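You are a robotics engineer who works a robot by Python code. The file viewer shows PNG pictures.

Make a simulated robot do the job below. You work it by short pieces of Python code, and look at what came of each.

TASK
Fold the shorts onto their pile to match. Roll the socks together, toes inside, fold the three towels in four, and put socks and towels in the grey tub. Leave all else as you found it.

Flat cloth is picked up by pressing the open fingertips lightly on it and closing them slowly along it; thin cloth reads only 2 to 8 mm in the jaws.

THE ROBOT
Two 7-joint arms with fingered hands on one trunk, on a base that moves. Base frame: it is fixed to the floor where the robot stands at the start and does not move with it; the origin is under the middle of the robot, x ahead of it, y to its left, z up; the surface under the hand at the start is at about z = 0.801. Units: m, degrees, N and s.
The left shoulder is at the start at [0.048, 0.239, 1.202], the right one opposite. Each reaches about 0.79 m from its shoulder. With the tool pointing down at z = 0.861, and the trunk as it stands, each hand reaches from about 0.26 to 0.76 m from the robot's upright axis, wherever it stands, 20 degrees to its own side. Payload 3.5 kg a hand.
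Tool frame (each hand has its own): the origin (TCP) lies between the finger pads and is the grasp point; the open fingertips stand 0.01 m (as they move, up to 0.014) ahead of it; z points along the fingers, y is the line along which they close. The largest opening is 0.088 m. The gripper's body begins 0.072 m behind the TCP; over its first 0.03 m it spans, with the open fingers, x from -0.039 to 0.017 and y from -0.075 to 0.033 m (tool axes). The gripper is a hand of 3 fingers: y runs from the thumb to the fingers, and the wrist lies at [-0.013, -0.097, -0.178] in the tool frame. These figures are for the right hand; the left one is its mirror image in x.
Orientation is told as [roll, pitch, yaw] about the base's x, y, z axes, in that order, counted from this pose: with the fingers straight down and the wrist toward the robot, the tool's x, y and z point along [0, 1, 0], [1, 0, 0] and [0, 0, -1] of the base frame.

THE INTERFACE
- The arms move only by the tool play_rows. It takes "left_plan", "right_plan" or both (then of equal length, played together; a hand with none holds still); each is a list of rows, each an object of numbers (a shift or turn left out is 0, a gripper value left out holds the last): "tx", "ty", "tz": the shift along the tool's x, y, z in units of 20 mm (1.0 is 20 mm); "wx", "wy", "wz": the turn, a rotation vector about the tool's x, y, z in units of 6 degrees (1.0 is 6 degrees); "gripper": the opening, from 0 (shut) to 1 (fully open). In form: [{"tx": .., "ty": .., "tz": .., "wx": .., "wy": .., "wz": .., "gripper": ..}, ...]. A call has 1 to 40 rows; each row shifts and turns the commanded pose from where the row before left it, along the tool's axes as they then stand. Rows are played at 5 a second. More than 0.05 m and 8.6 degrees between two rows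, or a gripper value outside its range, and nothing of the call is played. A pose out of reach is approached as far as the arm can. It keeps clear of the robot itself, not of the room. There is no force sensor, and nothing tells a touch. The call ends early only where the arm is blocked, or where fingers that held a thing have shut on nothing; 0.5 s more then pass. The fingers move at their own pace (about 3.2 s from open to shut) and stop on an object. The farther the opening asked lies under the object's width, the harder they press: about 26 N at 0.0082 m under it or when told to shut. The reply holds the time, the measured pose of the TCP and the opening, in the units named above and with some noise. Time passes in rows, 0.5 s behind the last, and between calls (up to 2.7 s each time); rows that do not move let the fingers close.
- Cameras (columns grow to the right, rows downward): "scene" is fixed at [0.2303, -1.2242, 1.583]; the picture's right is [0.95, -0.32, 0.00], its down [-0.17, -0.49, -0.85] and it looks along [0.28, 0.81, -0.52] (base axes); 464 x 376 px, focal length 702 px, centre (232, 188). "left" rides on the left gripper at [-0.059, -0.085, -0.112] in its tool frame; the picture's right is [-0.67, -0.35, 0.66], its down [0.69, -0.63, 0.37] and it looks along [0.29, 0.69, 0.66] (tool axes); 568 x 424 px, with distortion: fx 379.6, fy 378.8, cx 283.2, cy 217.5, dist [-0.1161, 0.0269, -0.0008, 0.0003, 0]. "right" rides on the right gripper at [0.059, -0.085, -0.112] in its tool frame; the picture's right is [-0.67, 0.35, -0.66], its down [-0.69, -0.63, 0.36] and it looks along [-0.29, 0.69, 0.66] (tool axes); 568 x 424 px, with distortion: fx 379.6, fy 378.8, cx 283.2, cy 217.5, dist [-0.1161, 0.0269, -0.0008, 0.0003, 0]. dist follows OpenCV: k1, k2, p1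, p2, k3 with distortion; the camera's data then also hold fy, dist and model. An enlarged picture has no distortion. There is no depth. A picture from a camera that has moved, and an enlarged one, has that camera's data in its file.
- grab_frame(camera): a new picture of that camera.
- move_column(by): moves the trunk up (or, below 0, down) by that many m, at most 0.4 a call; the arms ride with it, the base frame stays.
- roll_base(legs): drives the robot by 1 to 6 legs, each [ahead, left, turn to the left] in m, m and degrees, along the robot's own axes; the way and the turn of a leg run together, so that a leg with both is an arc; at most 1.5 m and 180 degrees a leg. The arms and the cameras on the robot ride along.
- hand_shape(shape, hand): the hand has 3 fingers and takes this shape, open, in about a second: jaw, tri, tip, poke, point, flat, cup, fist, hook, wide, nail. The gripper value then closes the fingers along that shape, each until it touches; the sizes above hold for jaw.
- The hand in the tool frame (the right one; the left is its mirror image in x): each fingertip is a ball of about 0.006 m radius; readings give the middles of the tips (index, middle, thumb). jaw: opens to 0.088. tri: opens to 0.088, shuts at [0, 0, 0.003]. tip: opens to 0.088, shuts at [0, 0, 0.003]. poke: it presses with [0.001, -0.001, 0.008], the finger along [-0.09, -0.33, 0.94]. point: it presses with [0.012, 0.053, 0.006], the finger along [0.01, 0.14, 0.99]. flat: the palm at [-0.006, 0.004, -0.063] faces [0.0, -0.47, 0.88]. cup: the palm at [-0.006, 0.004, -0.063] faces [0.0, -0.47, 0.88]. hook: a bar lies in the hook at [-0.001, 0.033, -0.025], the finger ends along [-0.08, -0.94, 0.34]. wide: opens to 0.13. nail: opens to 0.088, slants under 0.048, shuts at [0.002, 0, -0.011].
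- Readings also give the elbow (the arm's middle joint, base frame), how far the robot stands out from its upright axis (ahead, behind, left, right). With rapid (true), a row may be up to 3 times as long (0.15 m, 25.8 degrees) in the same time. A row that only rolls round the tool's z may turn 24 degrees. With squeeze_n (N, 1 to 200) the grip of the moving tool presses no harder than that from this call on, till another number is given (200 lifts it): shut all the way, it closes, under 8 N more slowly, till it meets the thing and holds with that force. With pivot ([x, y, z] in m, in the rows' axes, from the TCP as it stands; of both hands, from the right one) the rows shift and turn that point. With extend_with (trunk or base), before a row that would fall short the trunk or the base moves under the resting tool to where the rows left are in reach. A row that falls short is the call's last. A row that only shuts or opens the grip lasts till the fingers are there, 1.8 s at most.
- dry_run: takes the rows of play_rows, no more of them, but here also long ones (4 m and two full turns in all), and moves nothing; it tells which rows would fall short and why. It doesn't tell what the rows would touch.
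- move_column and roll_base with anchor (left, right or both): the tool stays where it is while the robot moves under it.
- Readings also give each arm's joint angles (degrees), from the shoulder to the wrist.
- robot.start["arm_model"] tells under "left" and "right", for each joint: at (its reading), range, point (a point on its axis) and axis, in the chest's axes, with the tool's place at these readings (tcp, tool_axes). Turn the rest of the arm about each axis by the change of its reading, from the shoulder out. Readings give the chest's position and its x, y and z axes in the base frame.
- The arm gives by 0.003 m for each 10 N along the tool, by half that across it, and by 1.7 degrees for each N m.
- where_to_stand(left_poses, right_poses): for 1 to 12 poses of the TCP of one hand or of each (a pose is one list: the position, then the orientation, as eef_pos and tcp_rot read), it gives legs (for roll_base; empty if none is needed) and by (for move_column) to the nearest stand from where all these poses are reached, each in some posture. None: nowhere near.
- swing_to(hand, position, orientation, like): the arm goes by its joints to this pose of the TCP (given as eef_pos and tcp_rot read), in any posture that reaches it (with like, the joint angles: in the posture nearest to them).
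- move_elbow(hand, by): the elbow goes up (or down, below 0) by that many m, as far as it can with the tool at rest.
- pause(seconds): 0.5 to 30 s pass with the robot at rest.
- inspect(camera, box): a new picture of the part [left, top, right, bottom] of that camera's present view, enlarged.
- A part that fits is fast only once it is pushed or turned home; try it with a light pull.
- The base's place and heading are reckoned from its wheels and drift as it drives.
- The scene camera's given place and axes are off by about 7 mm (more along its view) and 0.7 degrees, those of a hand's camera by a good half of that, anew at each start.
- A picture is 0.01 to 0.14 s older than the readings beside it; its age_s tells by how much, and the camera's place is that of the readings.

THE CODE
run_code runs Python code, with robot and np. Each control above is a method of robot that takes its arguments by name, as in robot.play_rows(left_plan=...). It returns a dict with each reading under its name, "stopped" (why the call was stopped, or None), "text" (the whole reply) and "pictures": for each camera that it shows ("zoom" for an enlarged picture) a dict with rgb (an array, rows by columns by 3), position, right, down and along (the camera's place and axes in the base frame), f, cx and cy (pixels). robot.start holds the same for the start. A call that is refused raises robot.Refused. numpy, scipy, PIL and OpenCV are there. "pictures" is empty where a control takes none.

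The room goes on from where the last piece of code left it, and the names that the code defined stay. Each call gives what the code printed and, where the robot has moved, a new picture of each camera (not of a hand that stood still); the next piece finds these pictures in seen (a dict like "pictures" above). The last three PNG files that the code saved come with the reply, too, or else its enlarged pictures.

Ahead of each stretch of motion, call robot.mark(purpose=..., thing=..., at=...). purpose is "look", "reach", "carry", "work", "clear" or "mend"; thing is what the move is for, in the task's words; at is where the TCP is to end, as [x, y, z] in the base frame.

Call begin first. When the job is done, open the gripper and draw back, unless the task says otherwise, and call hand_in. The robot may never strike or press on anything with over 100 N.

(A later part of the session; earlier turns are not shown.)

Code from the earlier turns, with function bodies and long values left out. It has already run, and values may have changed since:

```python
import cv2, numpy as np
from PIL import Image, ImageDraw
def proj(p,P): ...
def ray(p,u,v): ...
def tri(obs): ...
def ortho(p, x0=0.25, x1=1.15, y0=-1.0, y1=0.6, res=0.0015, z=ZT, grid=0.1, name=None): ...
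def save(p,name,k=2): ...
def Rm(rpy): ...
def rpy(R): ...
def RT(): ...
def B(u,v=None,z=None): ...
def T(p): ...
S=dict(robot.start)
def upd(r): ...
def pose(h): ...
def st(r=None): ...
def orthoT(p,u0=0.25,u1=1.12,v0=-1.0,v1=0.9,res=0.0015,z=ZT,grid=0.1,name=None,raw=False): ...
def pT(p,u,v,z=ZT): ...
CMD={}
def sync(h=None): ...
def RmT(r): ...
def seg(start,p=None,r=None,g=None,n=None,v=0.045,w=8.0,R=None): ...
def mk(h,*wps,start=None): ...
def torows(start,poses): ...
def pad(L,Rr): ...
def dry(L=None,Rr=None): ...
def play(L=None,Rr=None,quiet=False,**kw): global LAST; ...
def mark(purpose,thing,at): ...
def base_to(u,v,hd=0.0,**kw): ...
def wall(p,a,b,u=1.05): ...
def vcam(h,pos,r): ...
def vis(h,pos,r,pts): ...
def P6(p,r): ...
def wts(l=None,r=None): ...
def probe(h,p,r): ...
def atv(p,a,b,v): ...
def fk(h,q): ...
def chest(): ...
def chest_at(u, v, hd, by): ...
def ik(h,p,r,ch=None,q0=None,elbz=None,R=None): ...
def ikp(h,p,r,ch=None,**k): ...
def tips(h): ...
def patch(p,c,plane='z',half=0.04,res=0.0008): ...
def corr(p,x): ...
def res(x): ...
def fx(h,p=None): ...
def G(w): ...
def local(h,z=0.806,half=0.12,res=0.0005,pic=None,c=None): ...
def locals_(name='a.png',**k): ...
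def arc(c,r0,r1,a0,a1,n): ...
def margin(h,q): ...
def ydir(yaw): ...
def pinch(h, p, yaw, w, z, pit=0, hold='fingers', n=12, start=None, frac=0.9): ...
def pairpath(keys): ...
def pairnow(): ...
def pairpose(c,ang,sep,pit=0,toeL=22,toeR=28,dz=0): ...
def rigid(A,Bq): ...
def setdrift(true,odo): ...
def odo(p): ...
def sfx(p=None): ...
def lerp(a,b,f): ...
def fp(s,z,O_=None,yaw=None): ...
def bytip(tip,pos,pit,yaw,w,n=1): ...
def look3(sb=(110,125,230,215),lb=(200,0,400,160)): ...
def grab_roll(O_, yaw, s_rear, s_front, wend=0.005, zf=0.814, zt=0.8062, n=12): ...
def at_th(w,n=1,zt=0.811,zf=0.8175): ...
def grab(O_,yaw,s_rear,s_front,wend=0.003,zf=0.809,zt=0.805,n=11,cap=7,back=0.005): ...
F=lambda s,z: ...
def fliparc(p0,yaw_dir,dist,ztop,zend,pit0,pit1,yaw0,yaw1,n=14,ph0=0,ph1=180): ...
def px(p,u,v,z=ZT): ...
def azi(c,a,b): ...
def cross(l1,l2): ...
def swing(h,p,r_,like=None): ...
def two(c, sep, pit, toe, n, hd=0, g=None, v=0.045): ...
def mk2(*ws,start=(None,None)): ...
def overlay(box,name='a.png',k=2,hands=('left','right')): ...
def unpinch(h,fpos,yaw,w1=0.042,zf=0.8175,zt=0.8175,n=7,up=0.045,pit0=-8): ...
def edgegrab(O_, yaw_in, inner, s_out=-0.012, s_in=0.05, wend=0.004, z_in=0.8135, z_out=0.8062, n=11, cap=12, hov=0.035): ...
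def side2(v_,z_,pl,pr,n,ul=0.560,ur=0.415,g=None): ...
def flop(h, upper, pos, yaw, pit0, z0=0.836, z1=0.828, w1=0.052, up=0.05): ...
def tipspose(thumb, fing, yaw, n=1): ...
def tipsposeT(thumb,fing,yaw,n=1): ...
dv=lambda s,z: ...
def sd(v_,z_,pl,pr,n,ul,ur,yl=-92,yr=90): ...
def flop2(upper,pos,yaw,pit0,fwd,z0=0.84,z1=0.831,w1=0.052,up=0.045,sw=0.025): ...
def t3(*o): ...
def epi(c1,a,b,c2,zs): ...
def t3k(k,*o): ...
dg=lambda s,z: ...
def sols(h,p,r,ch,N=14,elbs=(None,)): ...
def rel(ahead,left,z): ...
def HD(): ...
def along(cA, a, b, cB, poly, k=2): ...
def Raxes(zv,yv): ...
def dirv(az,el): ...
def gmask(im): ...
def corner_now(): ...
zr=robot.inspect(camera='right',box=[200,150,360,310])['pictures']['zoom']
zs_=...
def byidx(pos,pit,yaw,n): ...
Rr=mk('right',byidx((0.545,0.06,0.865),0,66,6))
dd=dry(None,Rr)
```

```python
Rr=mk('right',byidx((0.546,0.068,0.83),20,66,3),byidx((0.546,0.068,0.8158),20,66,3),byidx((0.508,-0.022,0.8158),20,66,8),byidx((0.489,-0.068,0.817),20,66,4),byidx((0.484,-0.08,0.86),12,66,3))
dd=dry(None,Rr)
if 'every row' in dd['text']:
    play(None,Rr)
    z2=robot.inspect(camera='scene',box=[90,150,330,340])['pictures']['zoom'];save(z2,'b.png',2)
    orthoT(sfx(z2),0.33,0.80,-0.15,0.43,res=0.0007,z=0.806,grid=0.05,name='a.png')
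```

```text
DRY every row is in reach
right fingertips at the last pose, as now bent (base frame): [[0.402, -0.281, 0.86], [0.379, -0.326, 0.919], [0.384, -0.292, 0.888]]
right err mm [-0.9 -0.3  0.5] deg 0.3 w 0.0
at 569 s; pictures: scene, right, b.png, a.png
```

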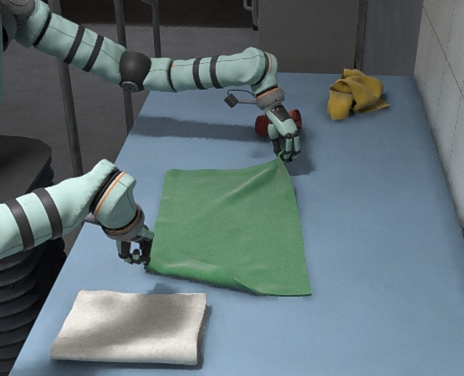

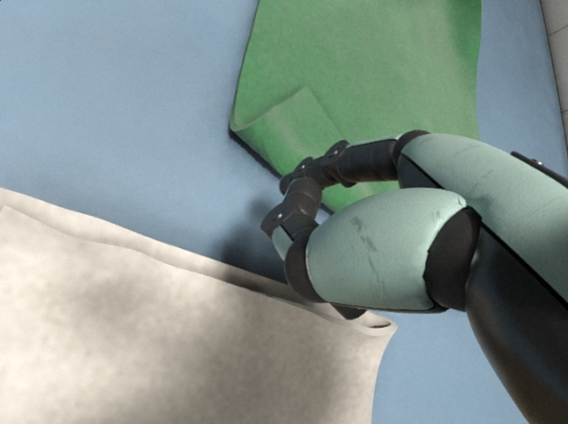

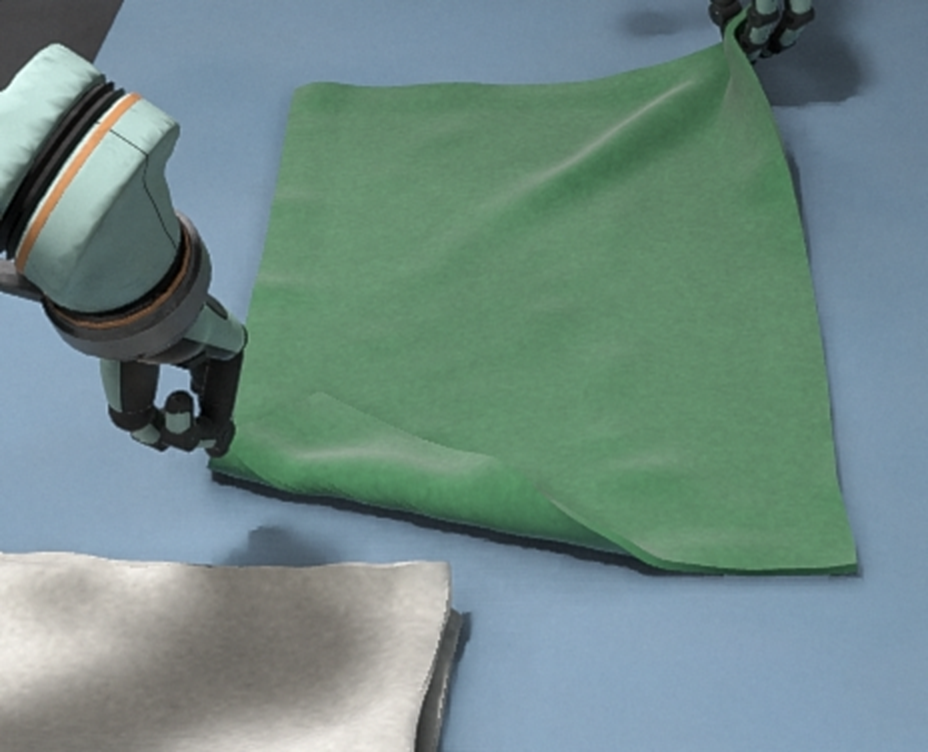

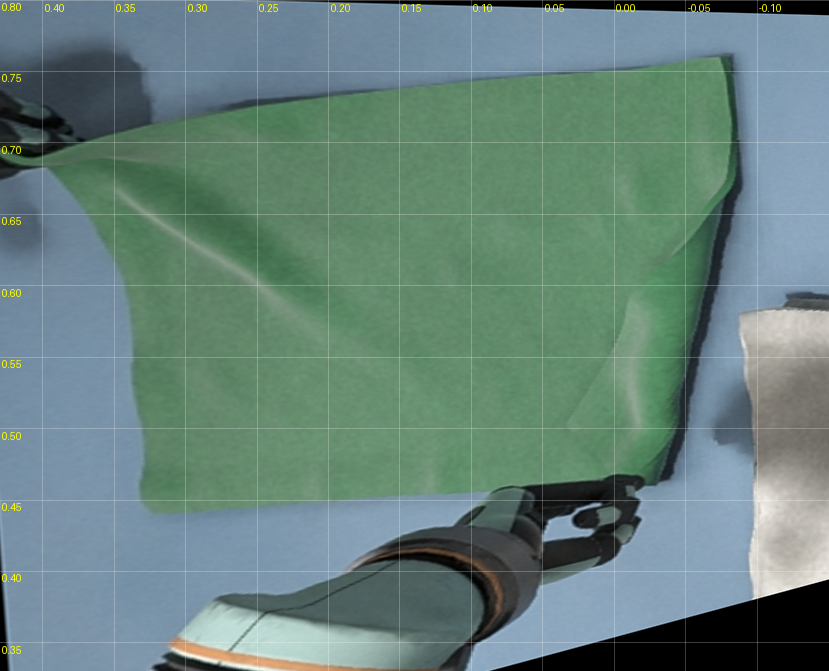

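```python
o=upd(robot.hand_shape(shape='jaw',hand='right'));sync();CMD['right']=(CMD['right'][0],CMD['right'][1],1.0)
gl_=CMD['left'][2]
mark('reach','green towel',np.array([0.735,-0.045,0.85]))
r=base_to(0.082,0.147,-0.9,anchor='left');print(CMD['left'][2],gl_,CMD['right'][2])
gr=edgegrab((0.755,-0.045),184,'thumb',s_out=-0.013,s_in=0.05,z_in=0.8095,z_out=0.8068)
print(gr[0])
Rr=mk('right',dict(p=(0.63,-0.08,0.875),r=(0,6,35),g=G(0.055),n=4),dict(gr[0],n=4))
dd=dry(None,Rr+mk('right',*gr[1:],start=Rr[-1]))
if 'every row' in dd['text']:
    play(None,Rr)
    rp=robot.grab_frame(camera='right')['pictures']['right']
    Image.fromarray(local('right',0.806,pic=rp)).save('a.png');st()
```

```text
0.022727272727272707 0.022727272727272707 1.0
{'p': array([ 0.73664445, -0.04628354,  0.84614724]), 'r': (0, np.float64(2.4562857235820097), 4), 'g': 0.5795454545454546, 'n': 3}
DRY every row is in reach
right fingertips at the last pose, as now bent (base frame): [[0.673, -0.364, 0.802], [0.669, -0.378, 0.801], [0.581, -0.333, 0.819]]
right err mm [0.4 0.7 1. ] deg 0.2 w 0.0507
left T [0.6978 0.3352 0.84  ] rpyT [  0.1   0.1 -42.1] w 0.0 j [46.5, 26.9, -10.4, 77.5, 73.9, -89.9, 3.6] elbT [0.36 0.48 0.95]
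right T [ 0.737  -0.0455  0.8471] rpyT [0.  2.7 4. ] w 0.0507 j [62.7, 38.1, -44.7, 71.5, 64.4, -76.6, 56.8] elbT [ 0.4  -0.21  1.02]
base T [0.083 0.148] -0.8 trunk [-0.218, 0.236] chestT [0.098 0.149 1.143] out [0.72, 0.26, 0.41, 0.43] t 575.5
at 576 s; pictures: scene, right, a.png
```

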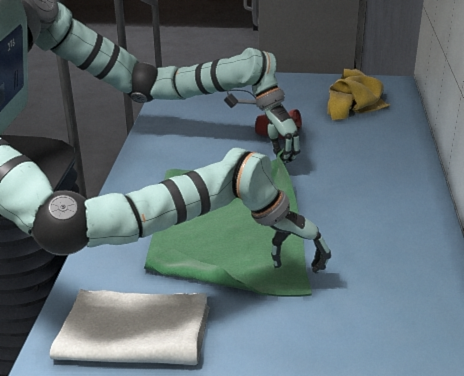

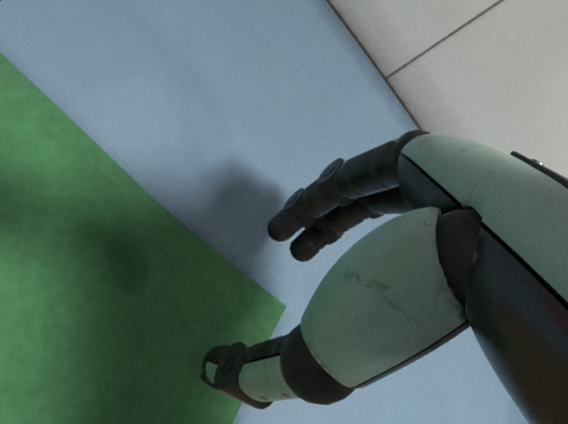

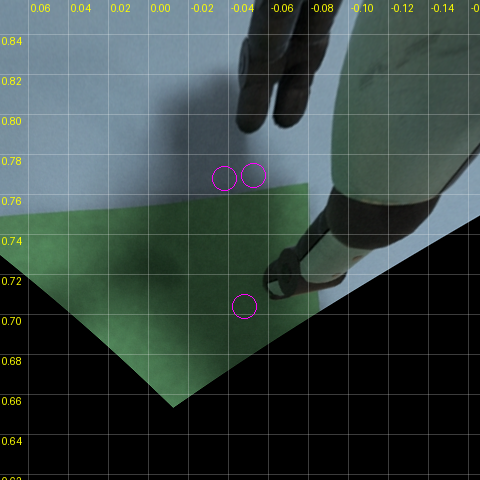

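```python
gr=edgegrab((0.7615,-0.044),186,'thumb',s_out=-0.013,s_in=0.05,z_in=0.8095,z_out=0.8068,wend=0.003)
Rr=mk('right',*gr[1:]);play(None,Rr,squeeze_n=14);print(S['right_fingertips'])
def tw(u_,z_,pit,n,vl=0.345,vr=-0.028,yl=-42,yr=12,pr=None,du=0):
    return dict(p=(u_+du,vl,z_),r=(0,pit,yl),n=n),dict(p=(u_,vr,z_),r=(0,pit if pr is None else pr,yr),n=n)
a,b=tw(0.712,0.85,2,3,vl=0.338,vr=-0.04,yr=8,du=-0.01);b['g']=G(0.002)
L,Rr=mk2((a,b),tw(0.67,0.93,-3,3),tw(0.59,1.04,-8,4),tw(0.50,1.13,-10,4,yr=25))
dd=dry(L,Rr)
if 'every row' in dd['text']:
    mark('work','green towel: spread out',T(Rr[-1][0]))
    play(L,Rr)
    za=robot.inspect(camera='scene',box=[60,0,320,260])['pictures']['zoom'];save(za,'a.png',1.6)
```

```text
right err mm [1.7 1.6 3.6] deg 0.4 w 0.0108
[[0.0058, 0.0095, 0.0025], [-0.0089, 0.0111, 0.0021], [0.0002, -0.0063, 0.001]]
DRY every row is in reach
left fingertips at the last pose, as now bent (base frame): [[0.597, 0.088, 1.127], [0.609, 0.094, 1.127], [0.596, 0.104, 1.126]]
right fingertips at the last pose, as now bent (base frame): [[0.448, -0.235, 1.129], [0.45, -0.249, 1.13], [0.433, -0.24, 1.128]]
left err mm [-2.2 -0.2  0.6] deg 0.2 w 0.0
right err mm [-0.3  0.   0.3] deg 0.1 w 0.0078
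at 584 s; pictures: scene, right, left, a.png
```

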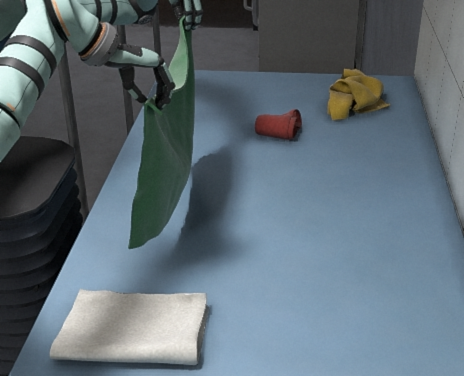

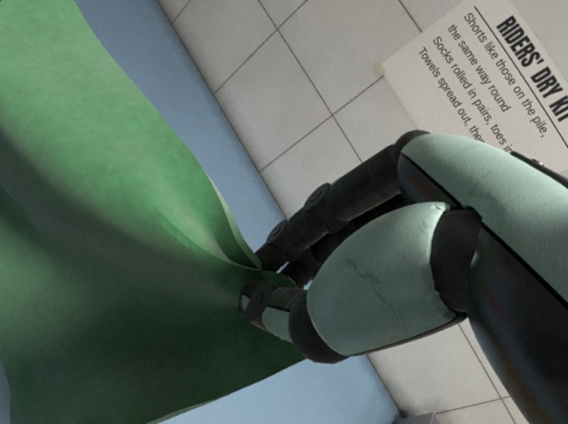

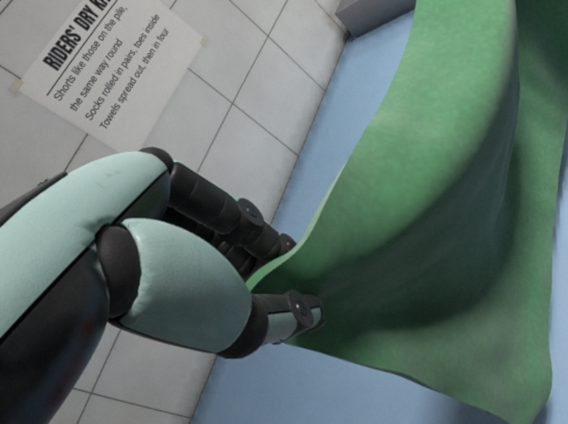

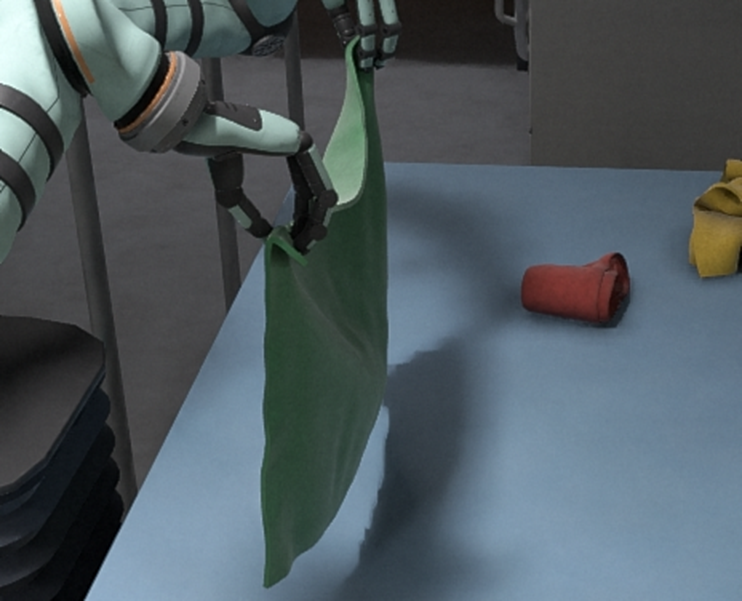

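```python
k_=dict(vl=0.352,vr=-0.031)
L,Rr=mk2(tw(0.475,1.085,-6,3,yl=-50,yr=35,**k_),tw(0.485,1.062,-6,2,yl=-50,yr=35,**k_),tw(0.53,1.035,-5,3,yl=-48,yr=30,**k_),tw(0.585,0.995,-4,3,yl=-45,yr=22,**k_),tw(0.67,0.915,0,4,yr=12,**k_),tw(0.735,0.85,4,4,yl=-38,yr=8,**k_))
dd=dry(L,Rr)
if 'every row' in dd['text']:
    play(L,Rr)
    z2=robot.inspect(camera='scene',box=[60,110,340,330])['pictures']['zoom'];save(z2,'b.png',2)
    orthoT(sfx(z2),0.38,0.82,-0.13,0.43,res=0.0007,z=0.806,grid=0.02,name='a.png')
    c1=overlay((270,225,340,290),'c.png',1.4)
```

```text
DRY every row is in reach
left fingertips at the last pose, as now bent (base frame): [[0.813, -0.007, 0.846], [0.825, 0.0, 0.846], [0.81, 0.009, 0.848]]
right fingertips at the last pose, as now bent (base frame): [[0.662, -0.343, 0.846], [0.657, -0.356, 0.847], [0.646, -0.342, 0.85]]
left err mm [-1.2 -0.2  0.1] deg 0.1 w 0.0
right err mm [ 0.2  0.6 -0.2] deg 0.3 w 0.0072
at 592 s; pictures: scene, right, left, b.png, a.png, c.png
```

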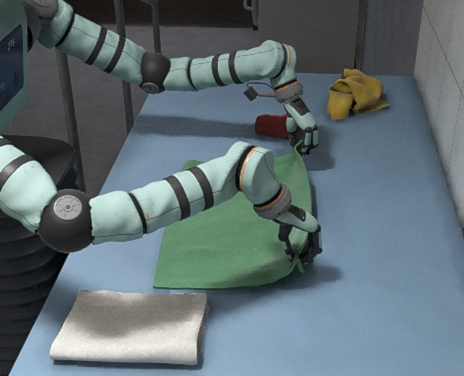

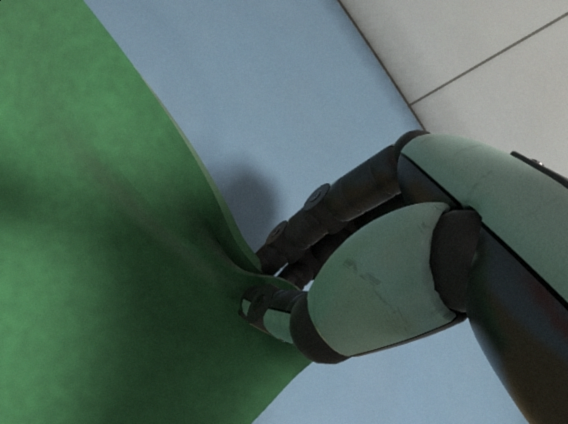

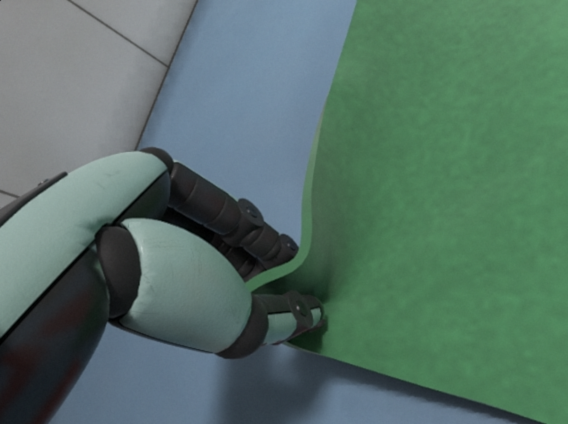

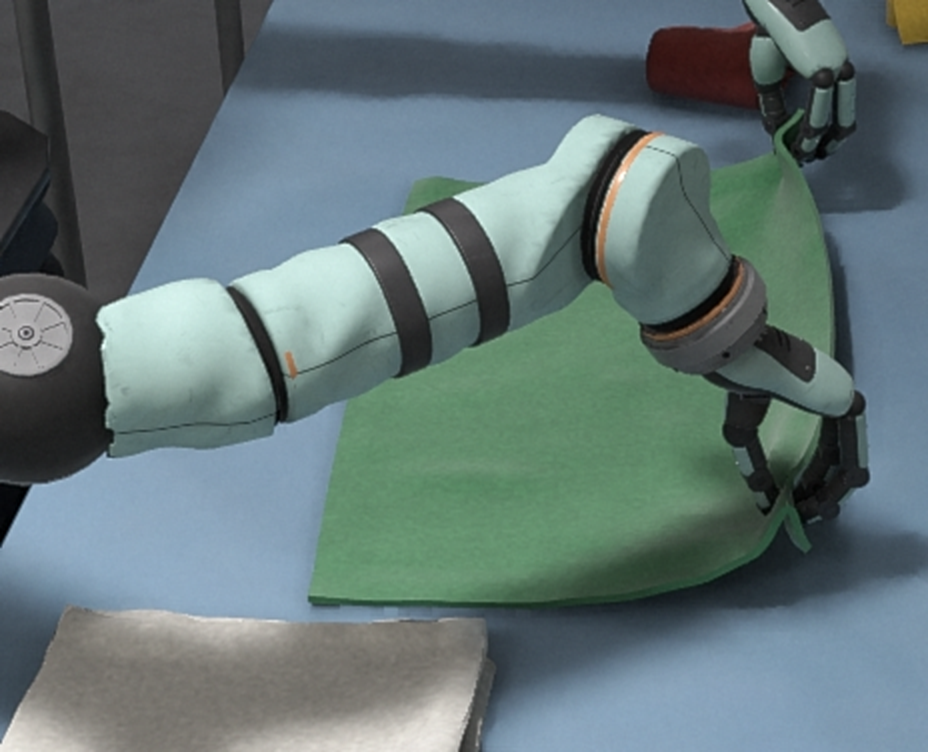

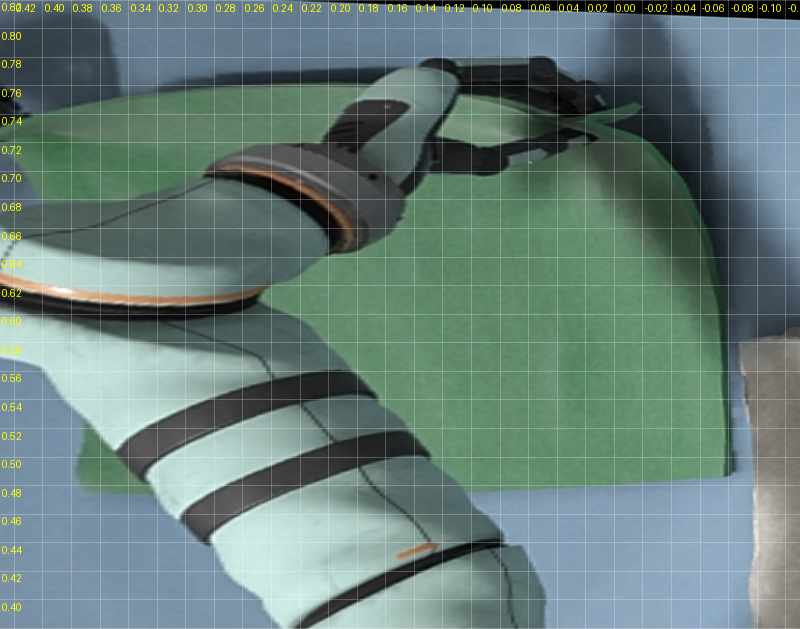

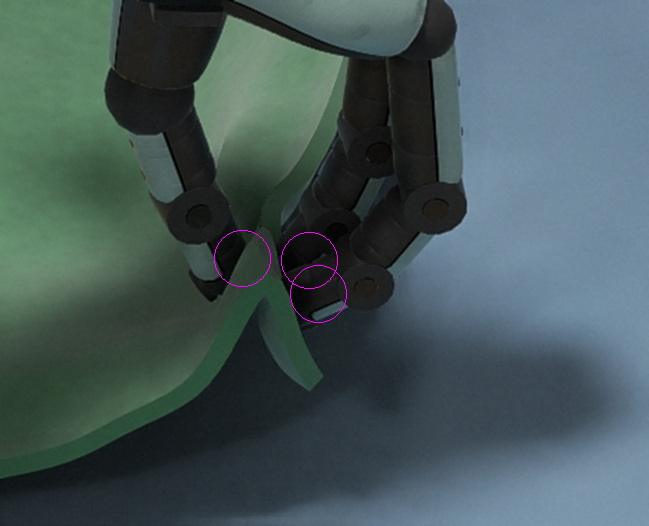

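```python
k_=dict(vl=0.345,vr=-0.039)
L,Rr=mk2(tw(0.705,0.89,0,3,yl=-40,yr=8,du=-0.005,vl=0.349,vr=-0.035),tw(0.645,0.918,-8,3,yl=-42,yr=8,du=-0.012,**k_),tw(0.585,0.903,-16,3,yl=-44,yr=7,pr=-20,du=-0.018,vl=0.342,vr=-0.042),tw(0.548,0.868,-24,3,yl=-45,yr=6,pr=-30,du=-0.022,vl=0.34,vr=-0.045),tw(0.536,0.842,-28,2,yl=-45,yr=6,pr=-36,du=-0.023,vl=0.339,vr=-0.046))
dd=dry(L,Rr)
if 'every row' in dd['text']:
    mark('work','green towel: first fold',T(Rr[-1][0]))
    play(L,Rr)
    z2=robot.inspect(camera='scene',box=[110,120,300,310])['pictures']['zoom'];save(z2,'b.png',2)
    lp=robot.grab_frame(camera='left')['pictures']['left'];rp=robot.grab_frame(camera='right')['pictures']['right']
    Image.fromarray(np.hstack([local('left',0.807,pic=lp),local('right',0.807,pic=rp)])).save('a.png')
```

```text
DRY every row is in reach
left fingertips at the last pose, as now bent (base frame): [[0.606, 0.077, 0.841], [0.619, 0.082, 0.841], [0.606, 0.091, 0.835]]
right fingertips at the last pose, as now bent (base frame): [[0.475, -0.272, 0.845], [0.471, -0.284, 0.846], [0.46, -0.27, 0.838]]
left err mm [-1.3 -0.2 -0.1] deg 0.2 w 0.0002
right err mm [-0.2  0.4  0.9] deg 0.2 w 0.0076
at 595 s; pictures: scene, right, left, b.png, a.png
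```

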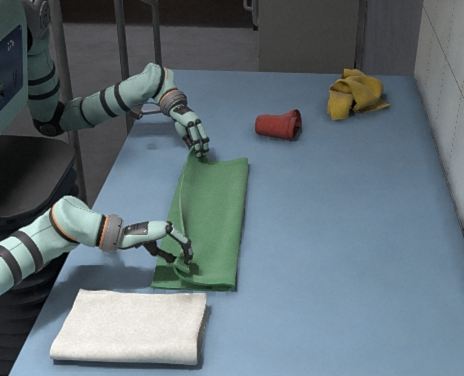

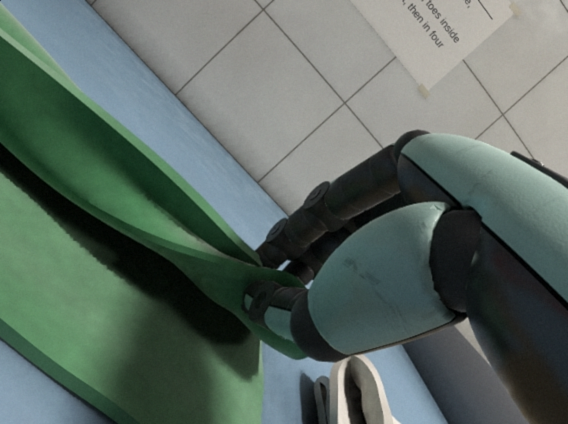

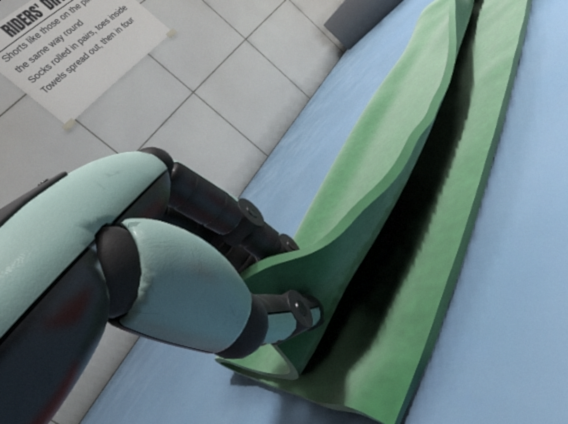

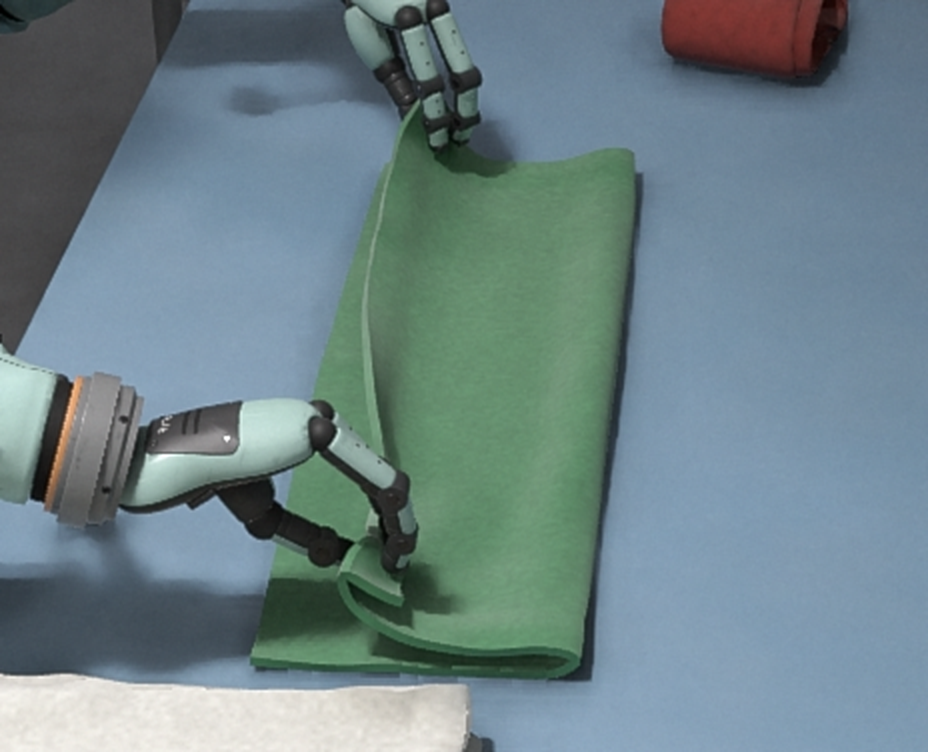

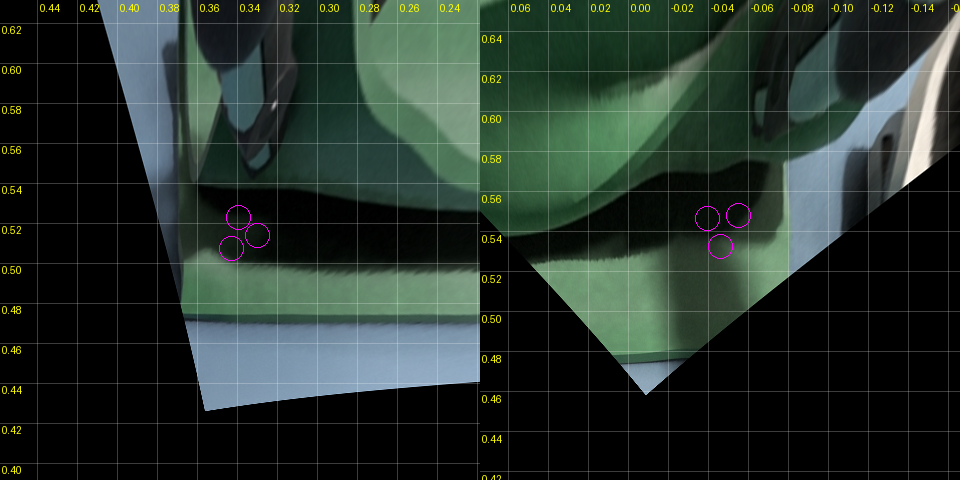

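```python
wl=flop2('fingers',(0.509,0.333),-45,-28,150,z0=0.829,z1=0.822,sw=0.012);wr=flop2('fingers',(0.529,-0.047),5,-36,182,z0=0.83,z1=0.822,sw=0.022)
wl[0]['g']=wr[0]['g']=G(0.002)
L,Rr=mk2(*zip(wl,wr));dd=dry(L,Rr)
if 'every row' in dd['text']:
    play(L,Rr)
    z2=robot.inspect(camera='scene',box=[110,120,300,310])['pictures']['zoom'];save(z2,'b.png',2)
    lp=robot.grab_frame(camera='left')['pictures']['left'];rp=robot.grab_frame(camera='right')['pictures']['right']
    Image.fromarray(np.hstack([local('left',0.809,pic=lp),local('right',0.809,pic=rp)])).save('a.png')
```

```text
DRY every row is in reach
left fingertips at the last pose, as now bent (base frame): [[0.582, 0.114, 0.865], [0.595, 0.119, 0.865], [0.582, 0.13, 0.866]]
right fingertips at the last pose, as now bent (base frame): [[0.419, -0.249, 0.866], [0.414, -0.263, 0.866], [0.403, -0.248, 0.87]]
left err mm [-0.6 -0.1 -0.4] deg 0.4 w 0.0522
right err mm [0.4 1.1 0.1] deg 0.3 w 0.0511
at 599 s; pictures: scene, right, left, b.png, a.png
```

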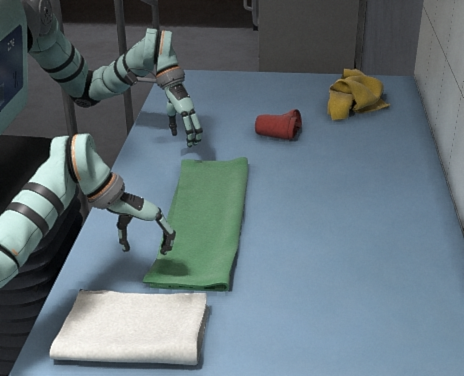

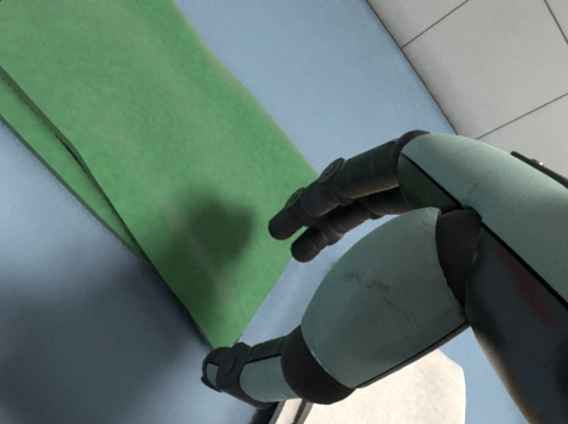

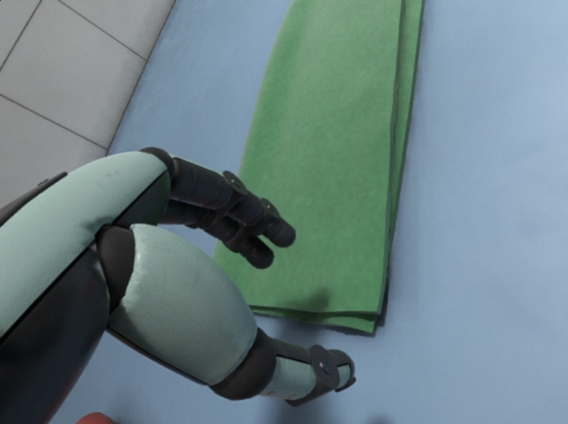

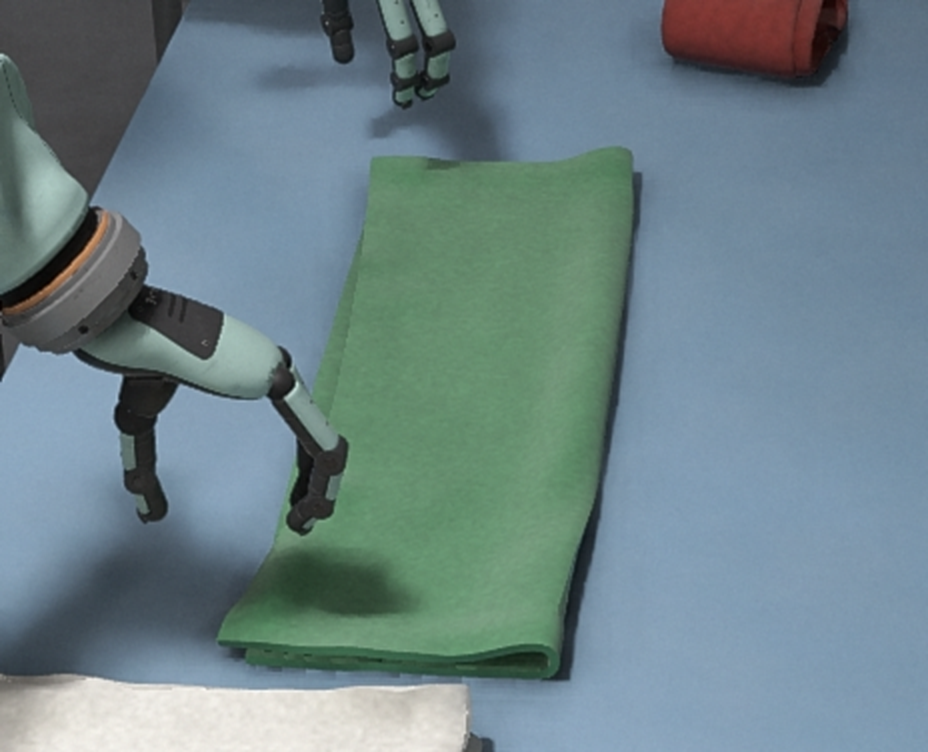

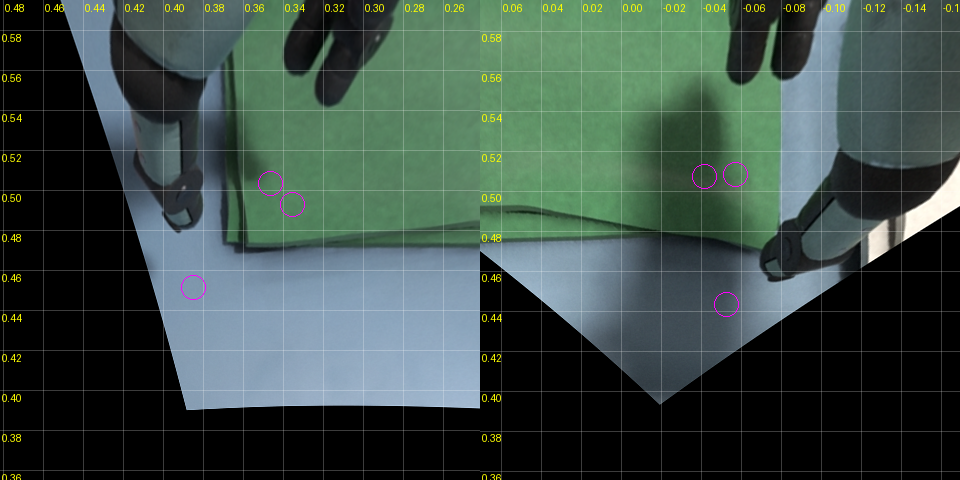

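```python
mark('reach','green towel',np.array([0.537,0.345,0.848]))
r=base_to(0.07,0.25,0)
gr=edgegrab((0.537,0.366),-90,'thumb',s_out=-0.013,s_in=0.052,z_in=0.8125)
L,Rr=mk2((dict(p=(0.50,0.55,0.93),r=(0,-5,-50),n=4),dict(p=(0.51,0.2,0.875),r=(0,3,55),g=G(0.053),n=4)),(dict(p=(0.55,0.62,0.98),r=(0,-8,-45),n=4),dict(gr[0],n=4)))
def one(v_,z_,pit,n,u_=0.537): return dict(p=(u_,v_,z_),r=(0,pit,90),n=n)
fold=[dict(one(0.322,0.83,10,2),g=G(0.002)),one(0.29,0.89,6,3),one(0.225,0.96,0,3),one(0.145,0.99,-8,3,0.538),one(0.06,0.965,-18,3,0.539),one(-0.005,0.90,-30,3,0.54),one(-0.033,0.85,-36,3,0.54)]
R2=mk('right',*gr[1:],*fold,start=Rr[-1])
dd=dry(L,Rr+R2)
if 'every row' in dd['text']:
    play(L,Rr)
    rp=robot.grab_frame(camera='right')['pictures']['right']
    Image.fromarray(local('right',0.808,pic=rp)).save('a.png');st()
```

```text
DRY every row is in reach
left fingertips at the last pose, as now bent (base frame): [[0.768, 0.29, 0.981], [0.782, 0.295, 0.981], [0.752, 0.352, 0.973]]
right fingertips at the last pose, as now bent (base frame): [[0.479, -0.236, 0.866], [0.493, -0.242, 0.866], [0.461, -0.285, 0.828]]
left err mm [ 0.2 -0.6  0.6] deg 0.1 w 0.0524
right err mm [-0.  -0.9 -0.6] deg 0.2 w 0.0511
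left T [0.5502 0.6194 0.9806] rpyT [ -0.   -7.9 -45.1] w 0.0524 j [25.7, 52.0, 18.3, 104.2, 115.6, -109.9, 7.8] elbT [0.24 0.72 0.98]
right T [0.537  0.3457 0.8467] rpyT [-0.1  5.7 89.9] w 0.0511 j [64.4, 12.5, -47.8, 78.8, 90.9, -89.7, -0.9] elbT [0.4  0.03 0.98]
base T [0.069 0.25 ] -0.1 trunk [-0.218, 0.237] chestT [0.085 0.252 1.144] out [0.53, 0.26, 0.54, 0.31] t 603.2
at 603 s; pictures: scene, right, left, a.png
```

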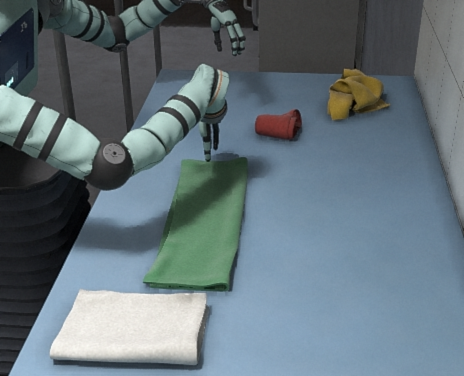

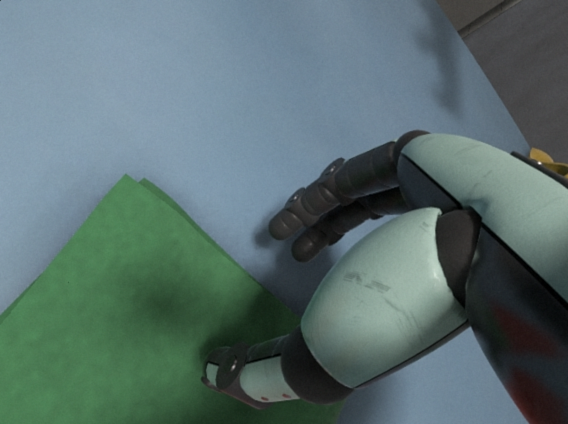

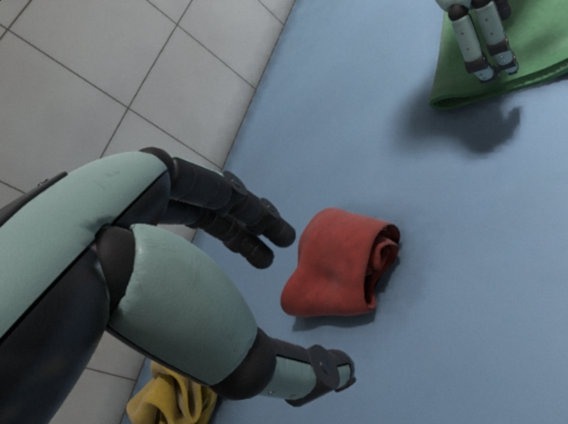

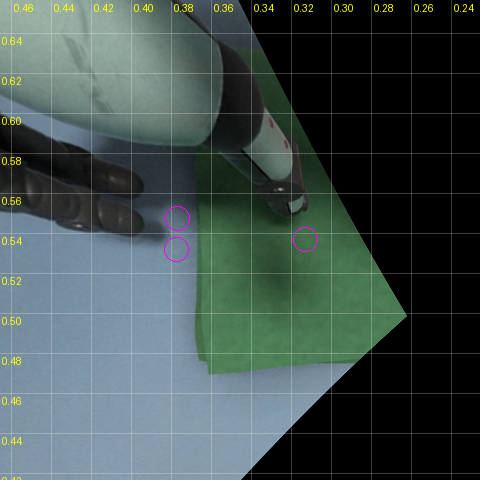

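```python
mark('work','green towel: second fold',np.array([0.54,-0.033,0.85]))
play(None,mk('right',*gr[1:],*fold[:4]));print(S['right_fingertips'])
z2=robot.inspect(camera='scene',box=[110,90,300,310])['pictures']['zoom'];save(z2,'b.png',2)
rp=robot.grab_frame(camera='right')['pictures']['right'];save(rp,'a.png',1.5)
```

```text
right err mm [-1.2 -1.2 -0.5] deg 0.2 w 0.0106
[[0.0046, 0.0111, 0.0027], [-0.0086, 0.0101, 0.0023], [-0.0003, -0.0071, 0.0013]]
at 610 s; pictures: scene, right, b.png, a.png
```

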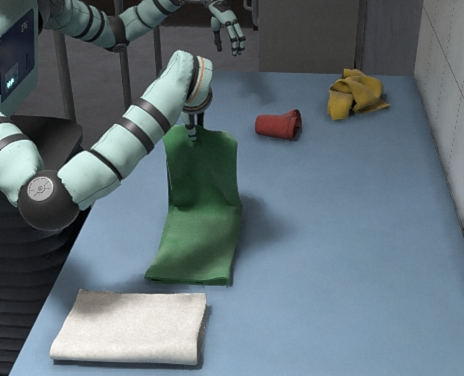

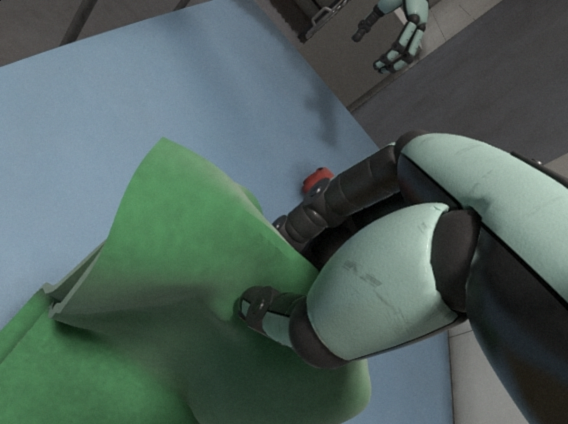

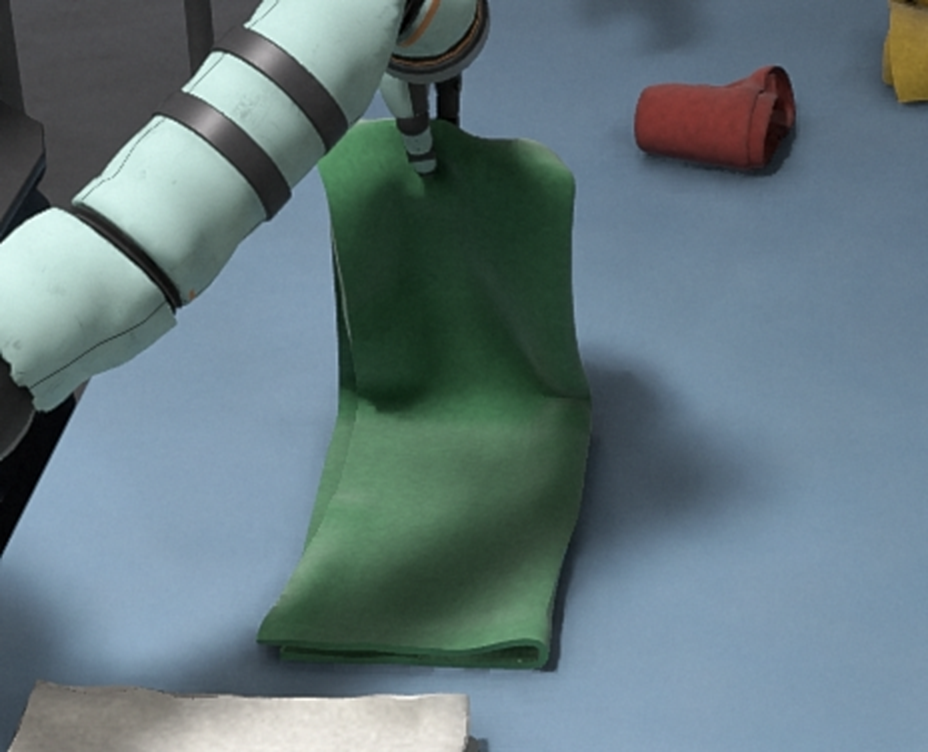

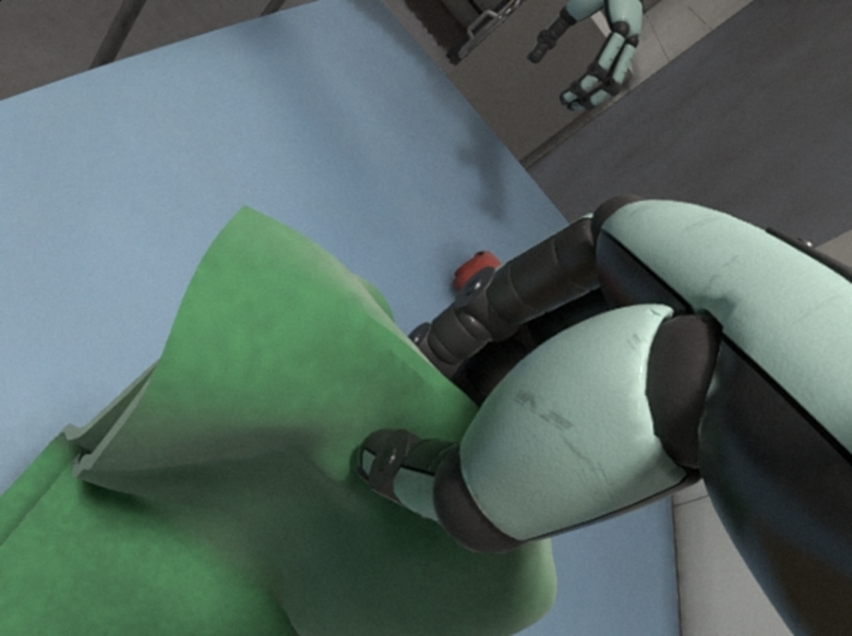

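```python
zs=sfx(z2)
for q_,z_ in [((258,638),0.812),((280,655),0.806),((545,662),0.807),((420,650),0.81)]: print(pT(zs,q_[0]/2,q_[1]/2,z_))
Rr=mk('right',one(0.07,0.965,-18,3,0.538),one(0.01,0.905,-30,3,0.539),one(-0.018,0.852,-37,3,0.539))
dd=dry(None,Rr)
if 'every row' in dd['text']:
    play(None,Rr);st()
    z2=robot.inspect(camera='scene',box=[110,150,300,310])['pictures']['zoom'];save(z2,'b.png',2)
    rp=robot.grab_frame(camera='right')['pictures']['right'];Image.fromarray(local('right',0.81,pic=rp)).save('a.png')
```

```text
[ 0.4692 -0.0595  0.812 ]
[ 0.4813 -0.0649  0.806 ]
[ 0.6173 -0.0609  0.807 ]
[ 0.5531 -0.0601  0.81  ]
DRY every row is in reach
right fingertips at the last pose, as now bent (base frame): [[0.477, -0.237, 0.856], [0.489, -0.245, 0.856], [0.475, -0.254, 0.847]]
right err mm [-1.2 -1.5 -0.5] deg 0.1 w 0.0089
left T [0.5503 0.6189 0.9806] rpyT [  0.1  -7.9 -45.1] w 0.0524 j [25.8, 52.1, 18.3, 104.2, 115.6, -109.9, 7.8] elbT [0.24 0.72 0.98]
right T [ 0.5378 -0.0195  0.8515] rpyT [ -0.  -37.1  90.1] w 0.0089 j [29.2, 43.3, -4.3, 71.3, 153.7, -112.2, -51.0] elbT [ 0.26 -0.18  0.94]
base T [0.069 0.25 ] -0.1 trunk [-0.218, 0.237] chestT [0.085 0.252 1.143] out [0.54, 0.26, 0.54, 0.51] t 612.4
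at 612 s; pictures: scene, right, b.png, a.png
```

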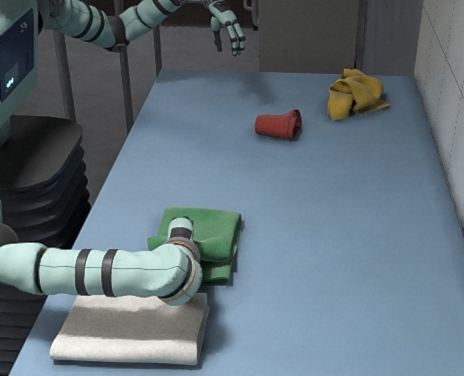

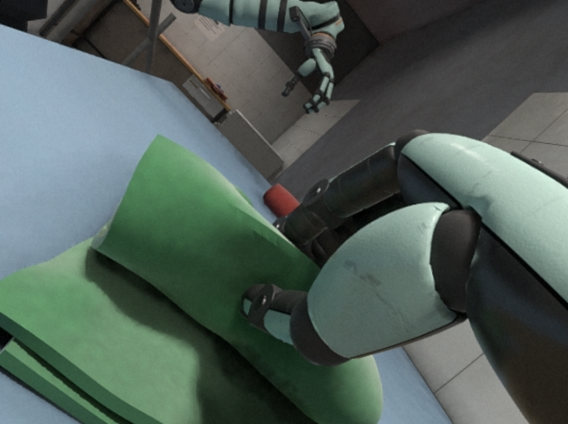

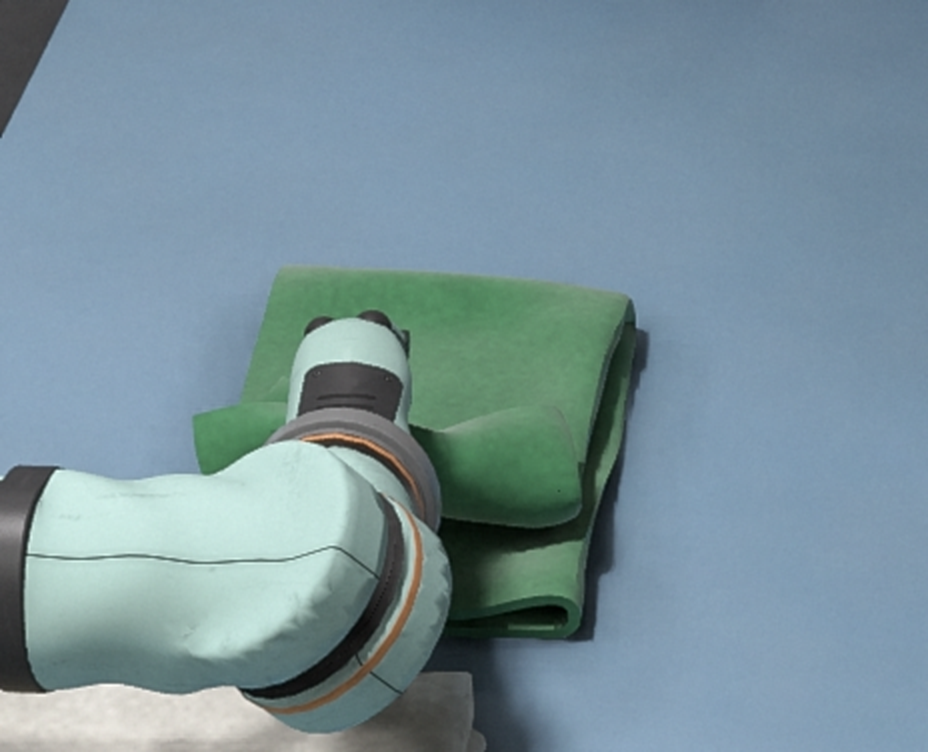

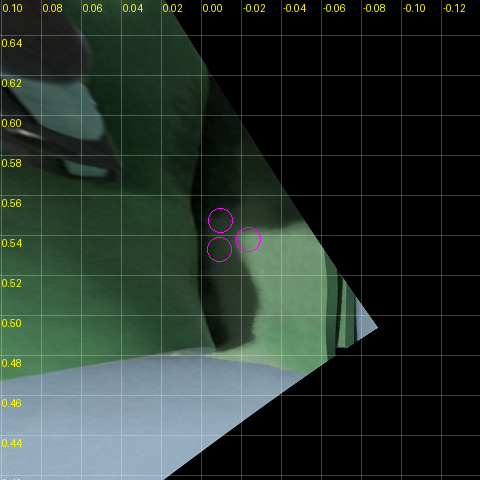

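```python
wr=flop2('fingers',(0.542,-0.015),90,-37,-90,z0=0.84,z1=0.831,up=0.05);wr[0]['g']=G(0.002)
Rr=mk('right',*wr);dd=dry(None,Rr)
if 'every row' in dd['text']:
    play(None,Rr)
    z2=robot.inspect(camera='scene',box=[110,150,300,310])['pictures']['zoom'];save(z2,'b.png',2)
    rp=robot.grab_frame(camera='right')['pictures']['right'];Image.fromarray(local('right',0.815,pic=rp,c=np.array([0.54,0.02,0]))).save('a.png')
```

```text
DRY every row is in reach
right fingertips at the last pose, as now bent (base frame): [[0.457, -0.287, 0.881], [0.469, -0.294, 0.881], [0.454, -0.305, 0.883]]
right err mm [-1.7 -1.7 -0.5] deg 0.2 w 0.0534
at 616 s; pictures: scene, right, b.png, a.png
```

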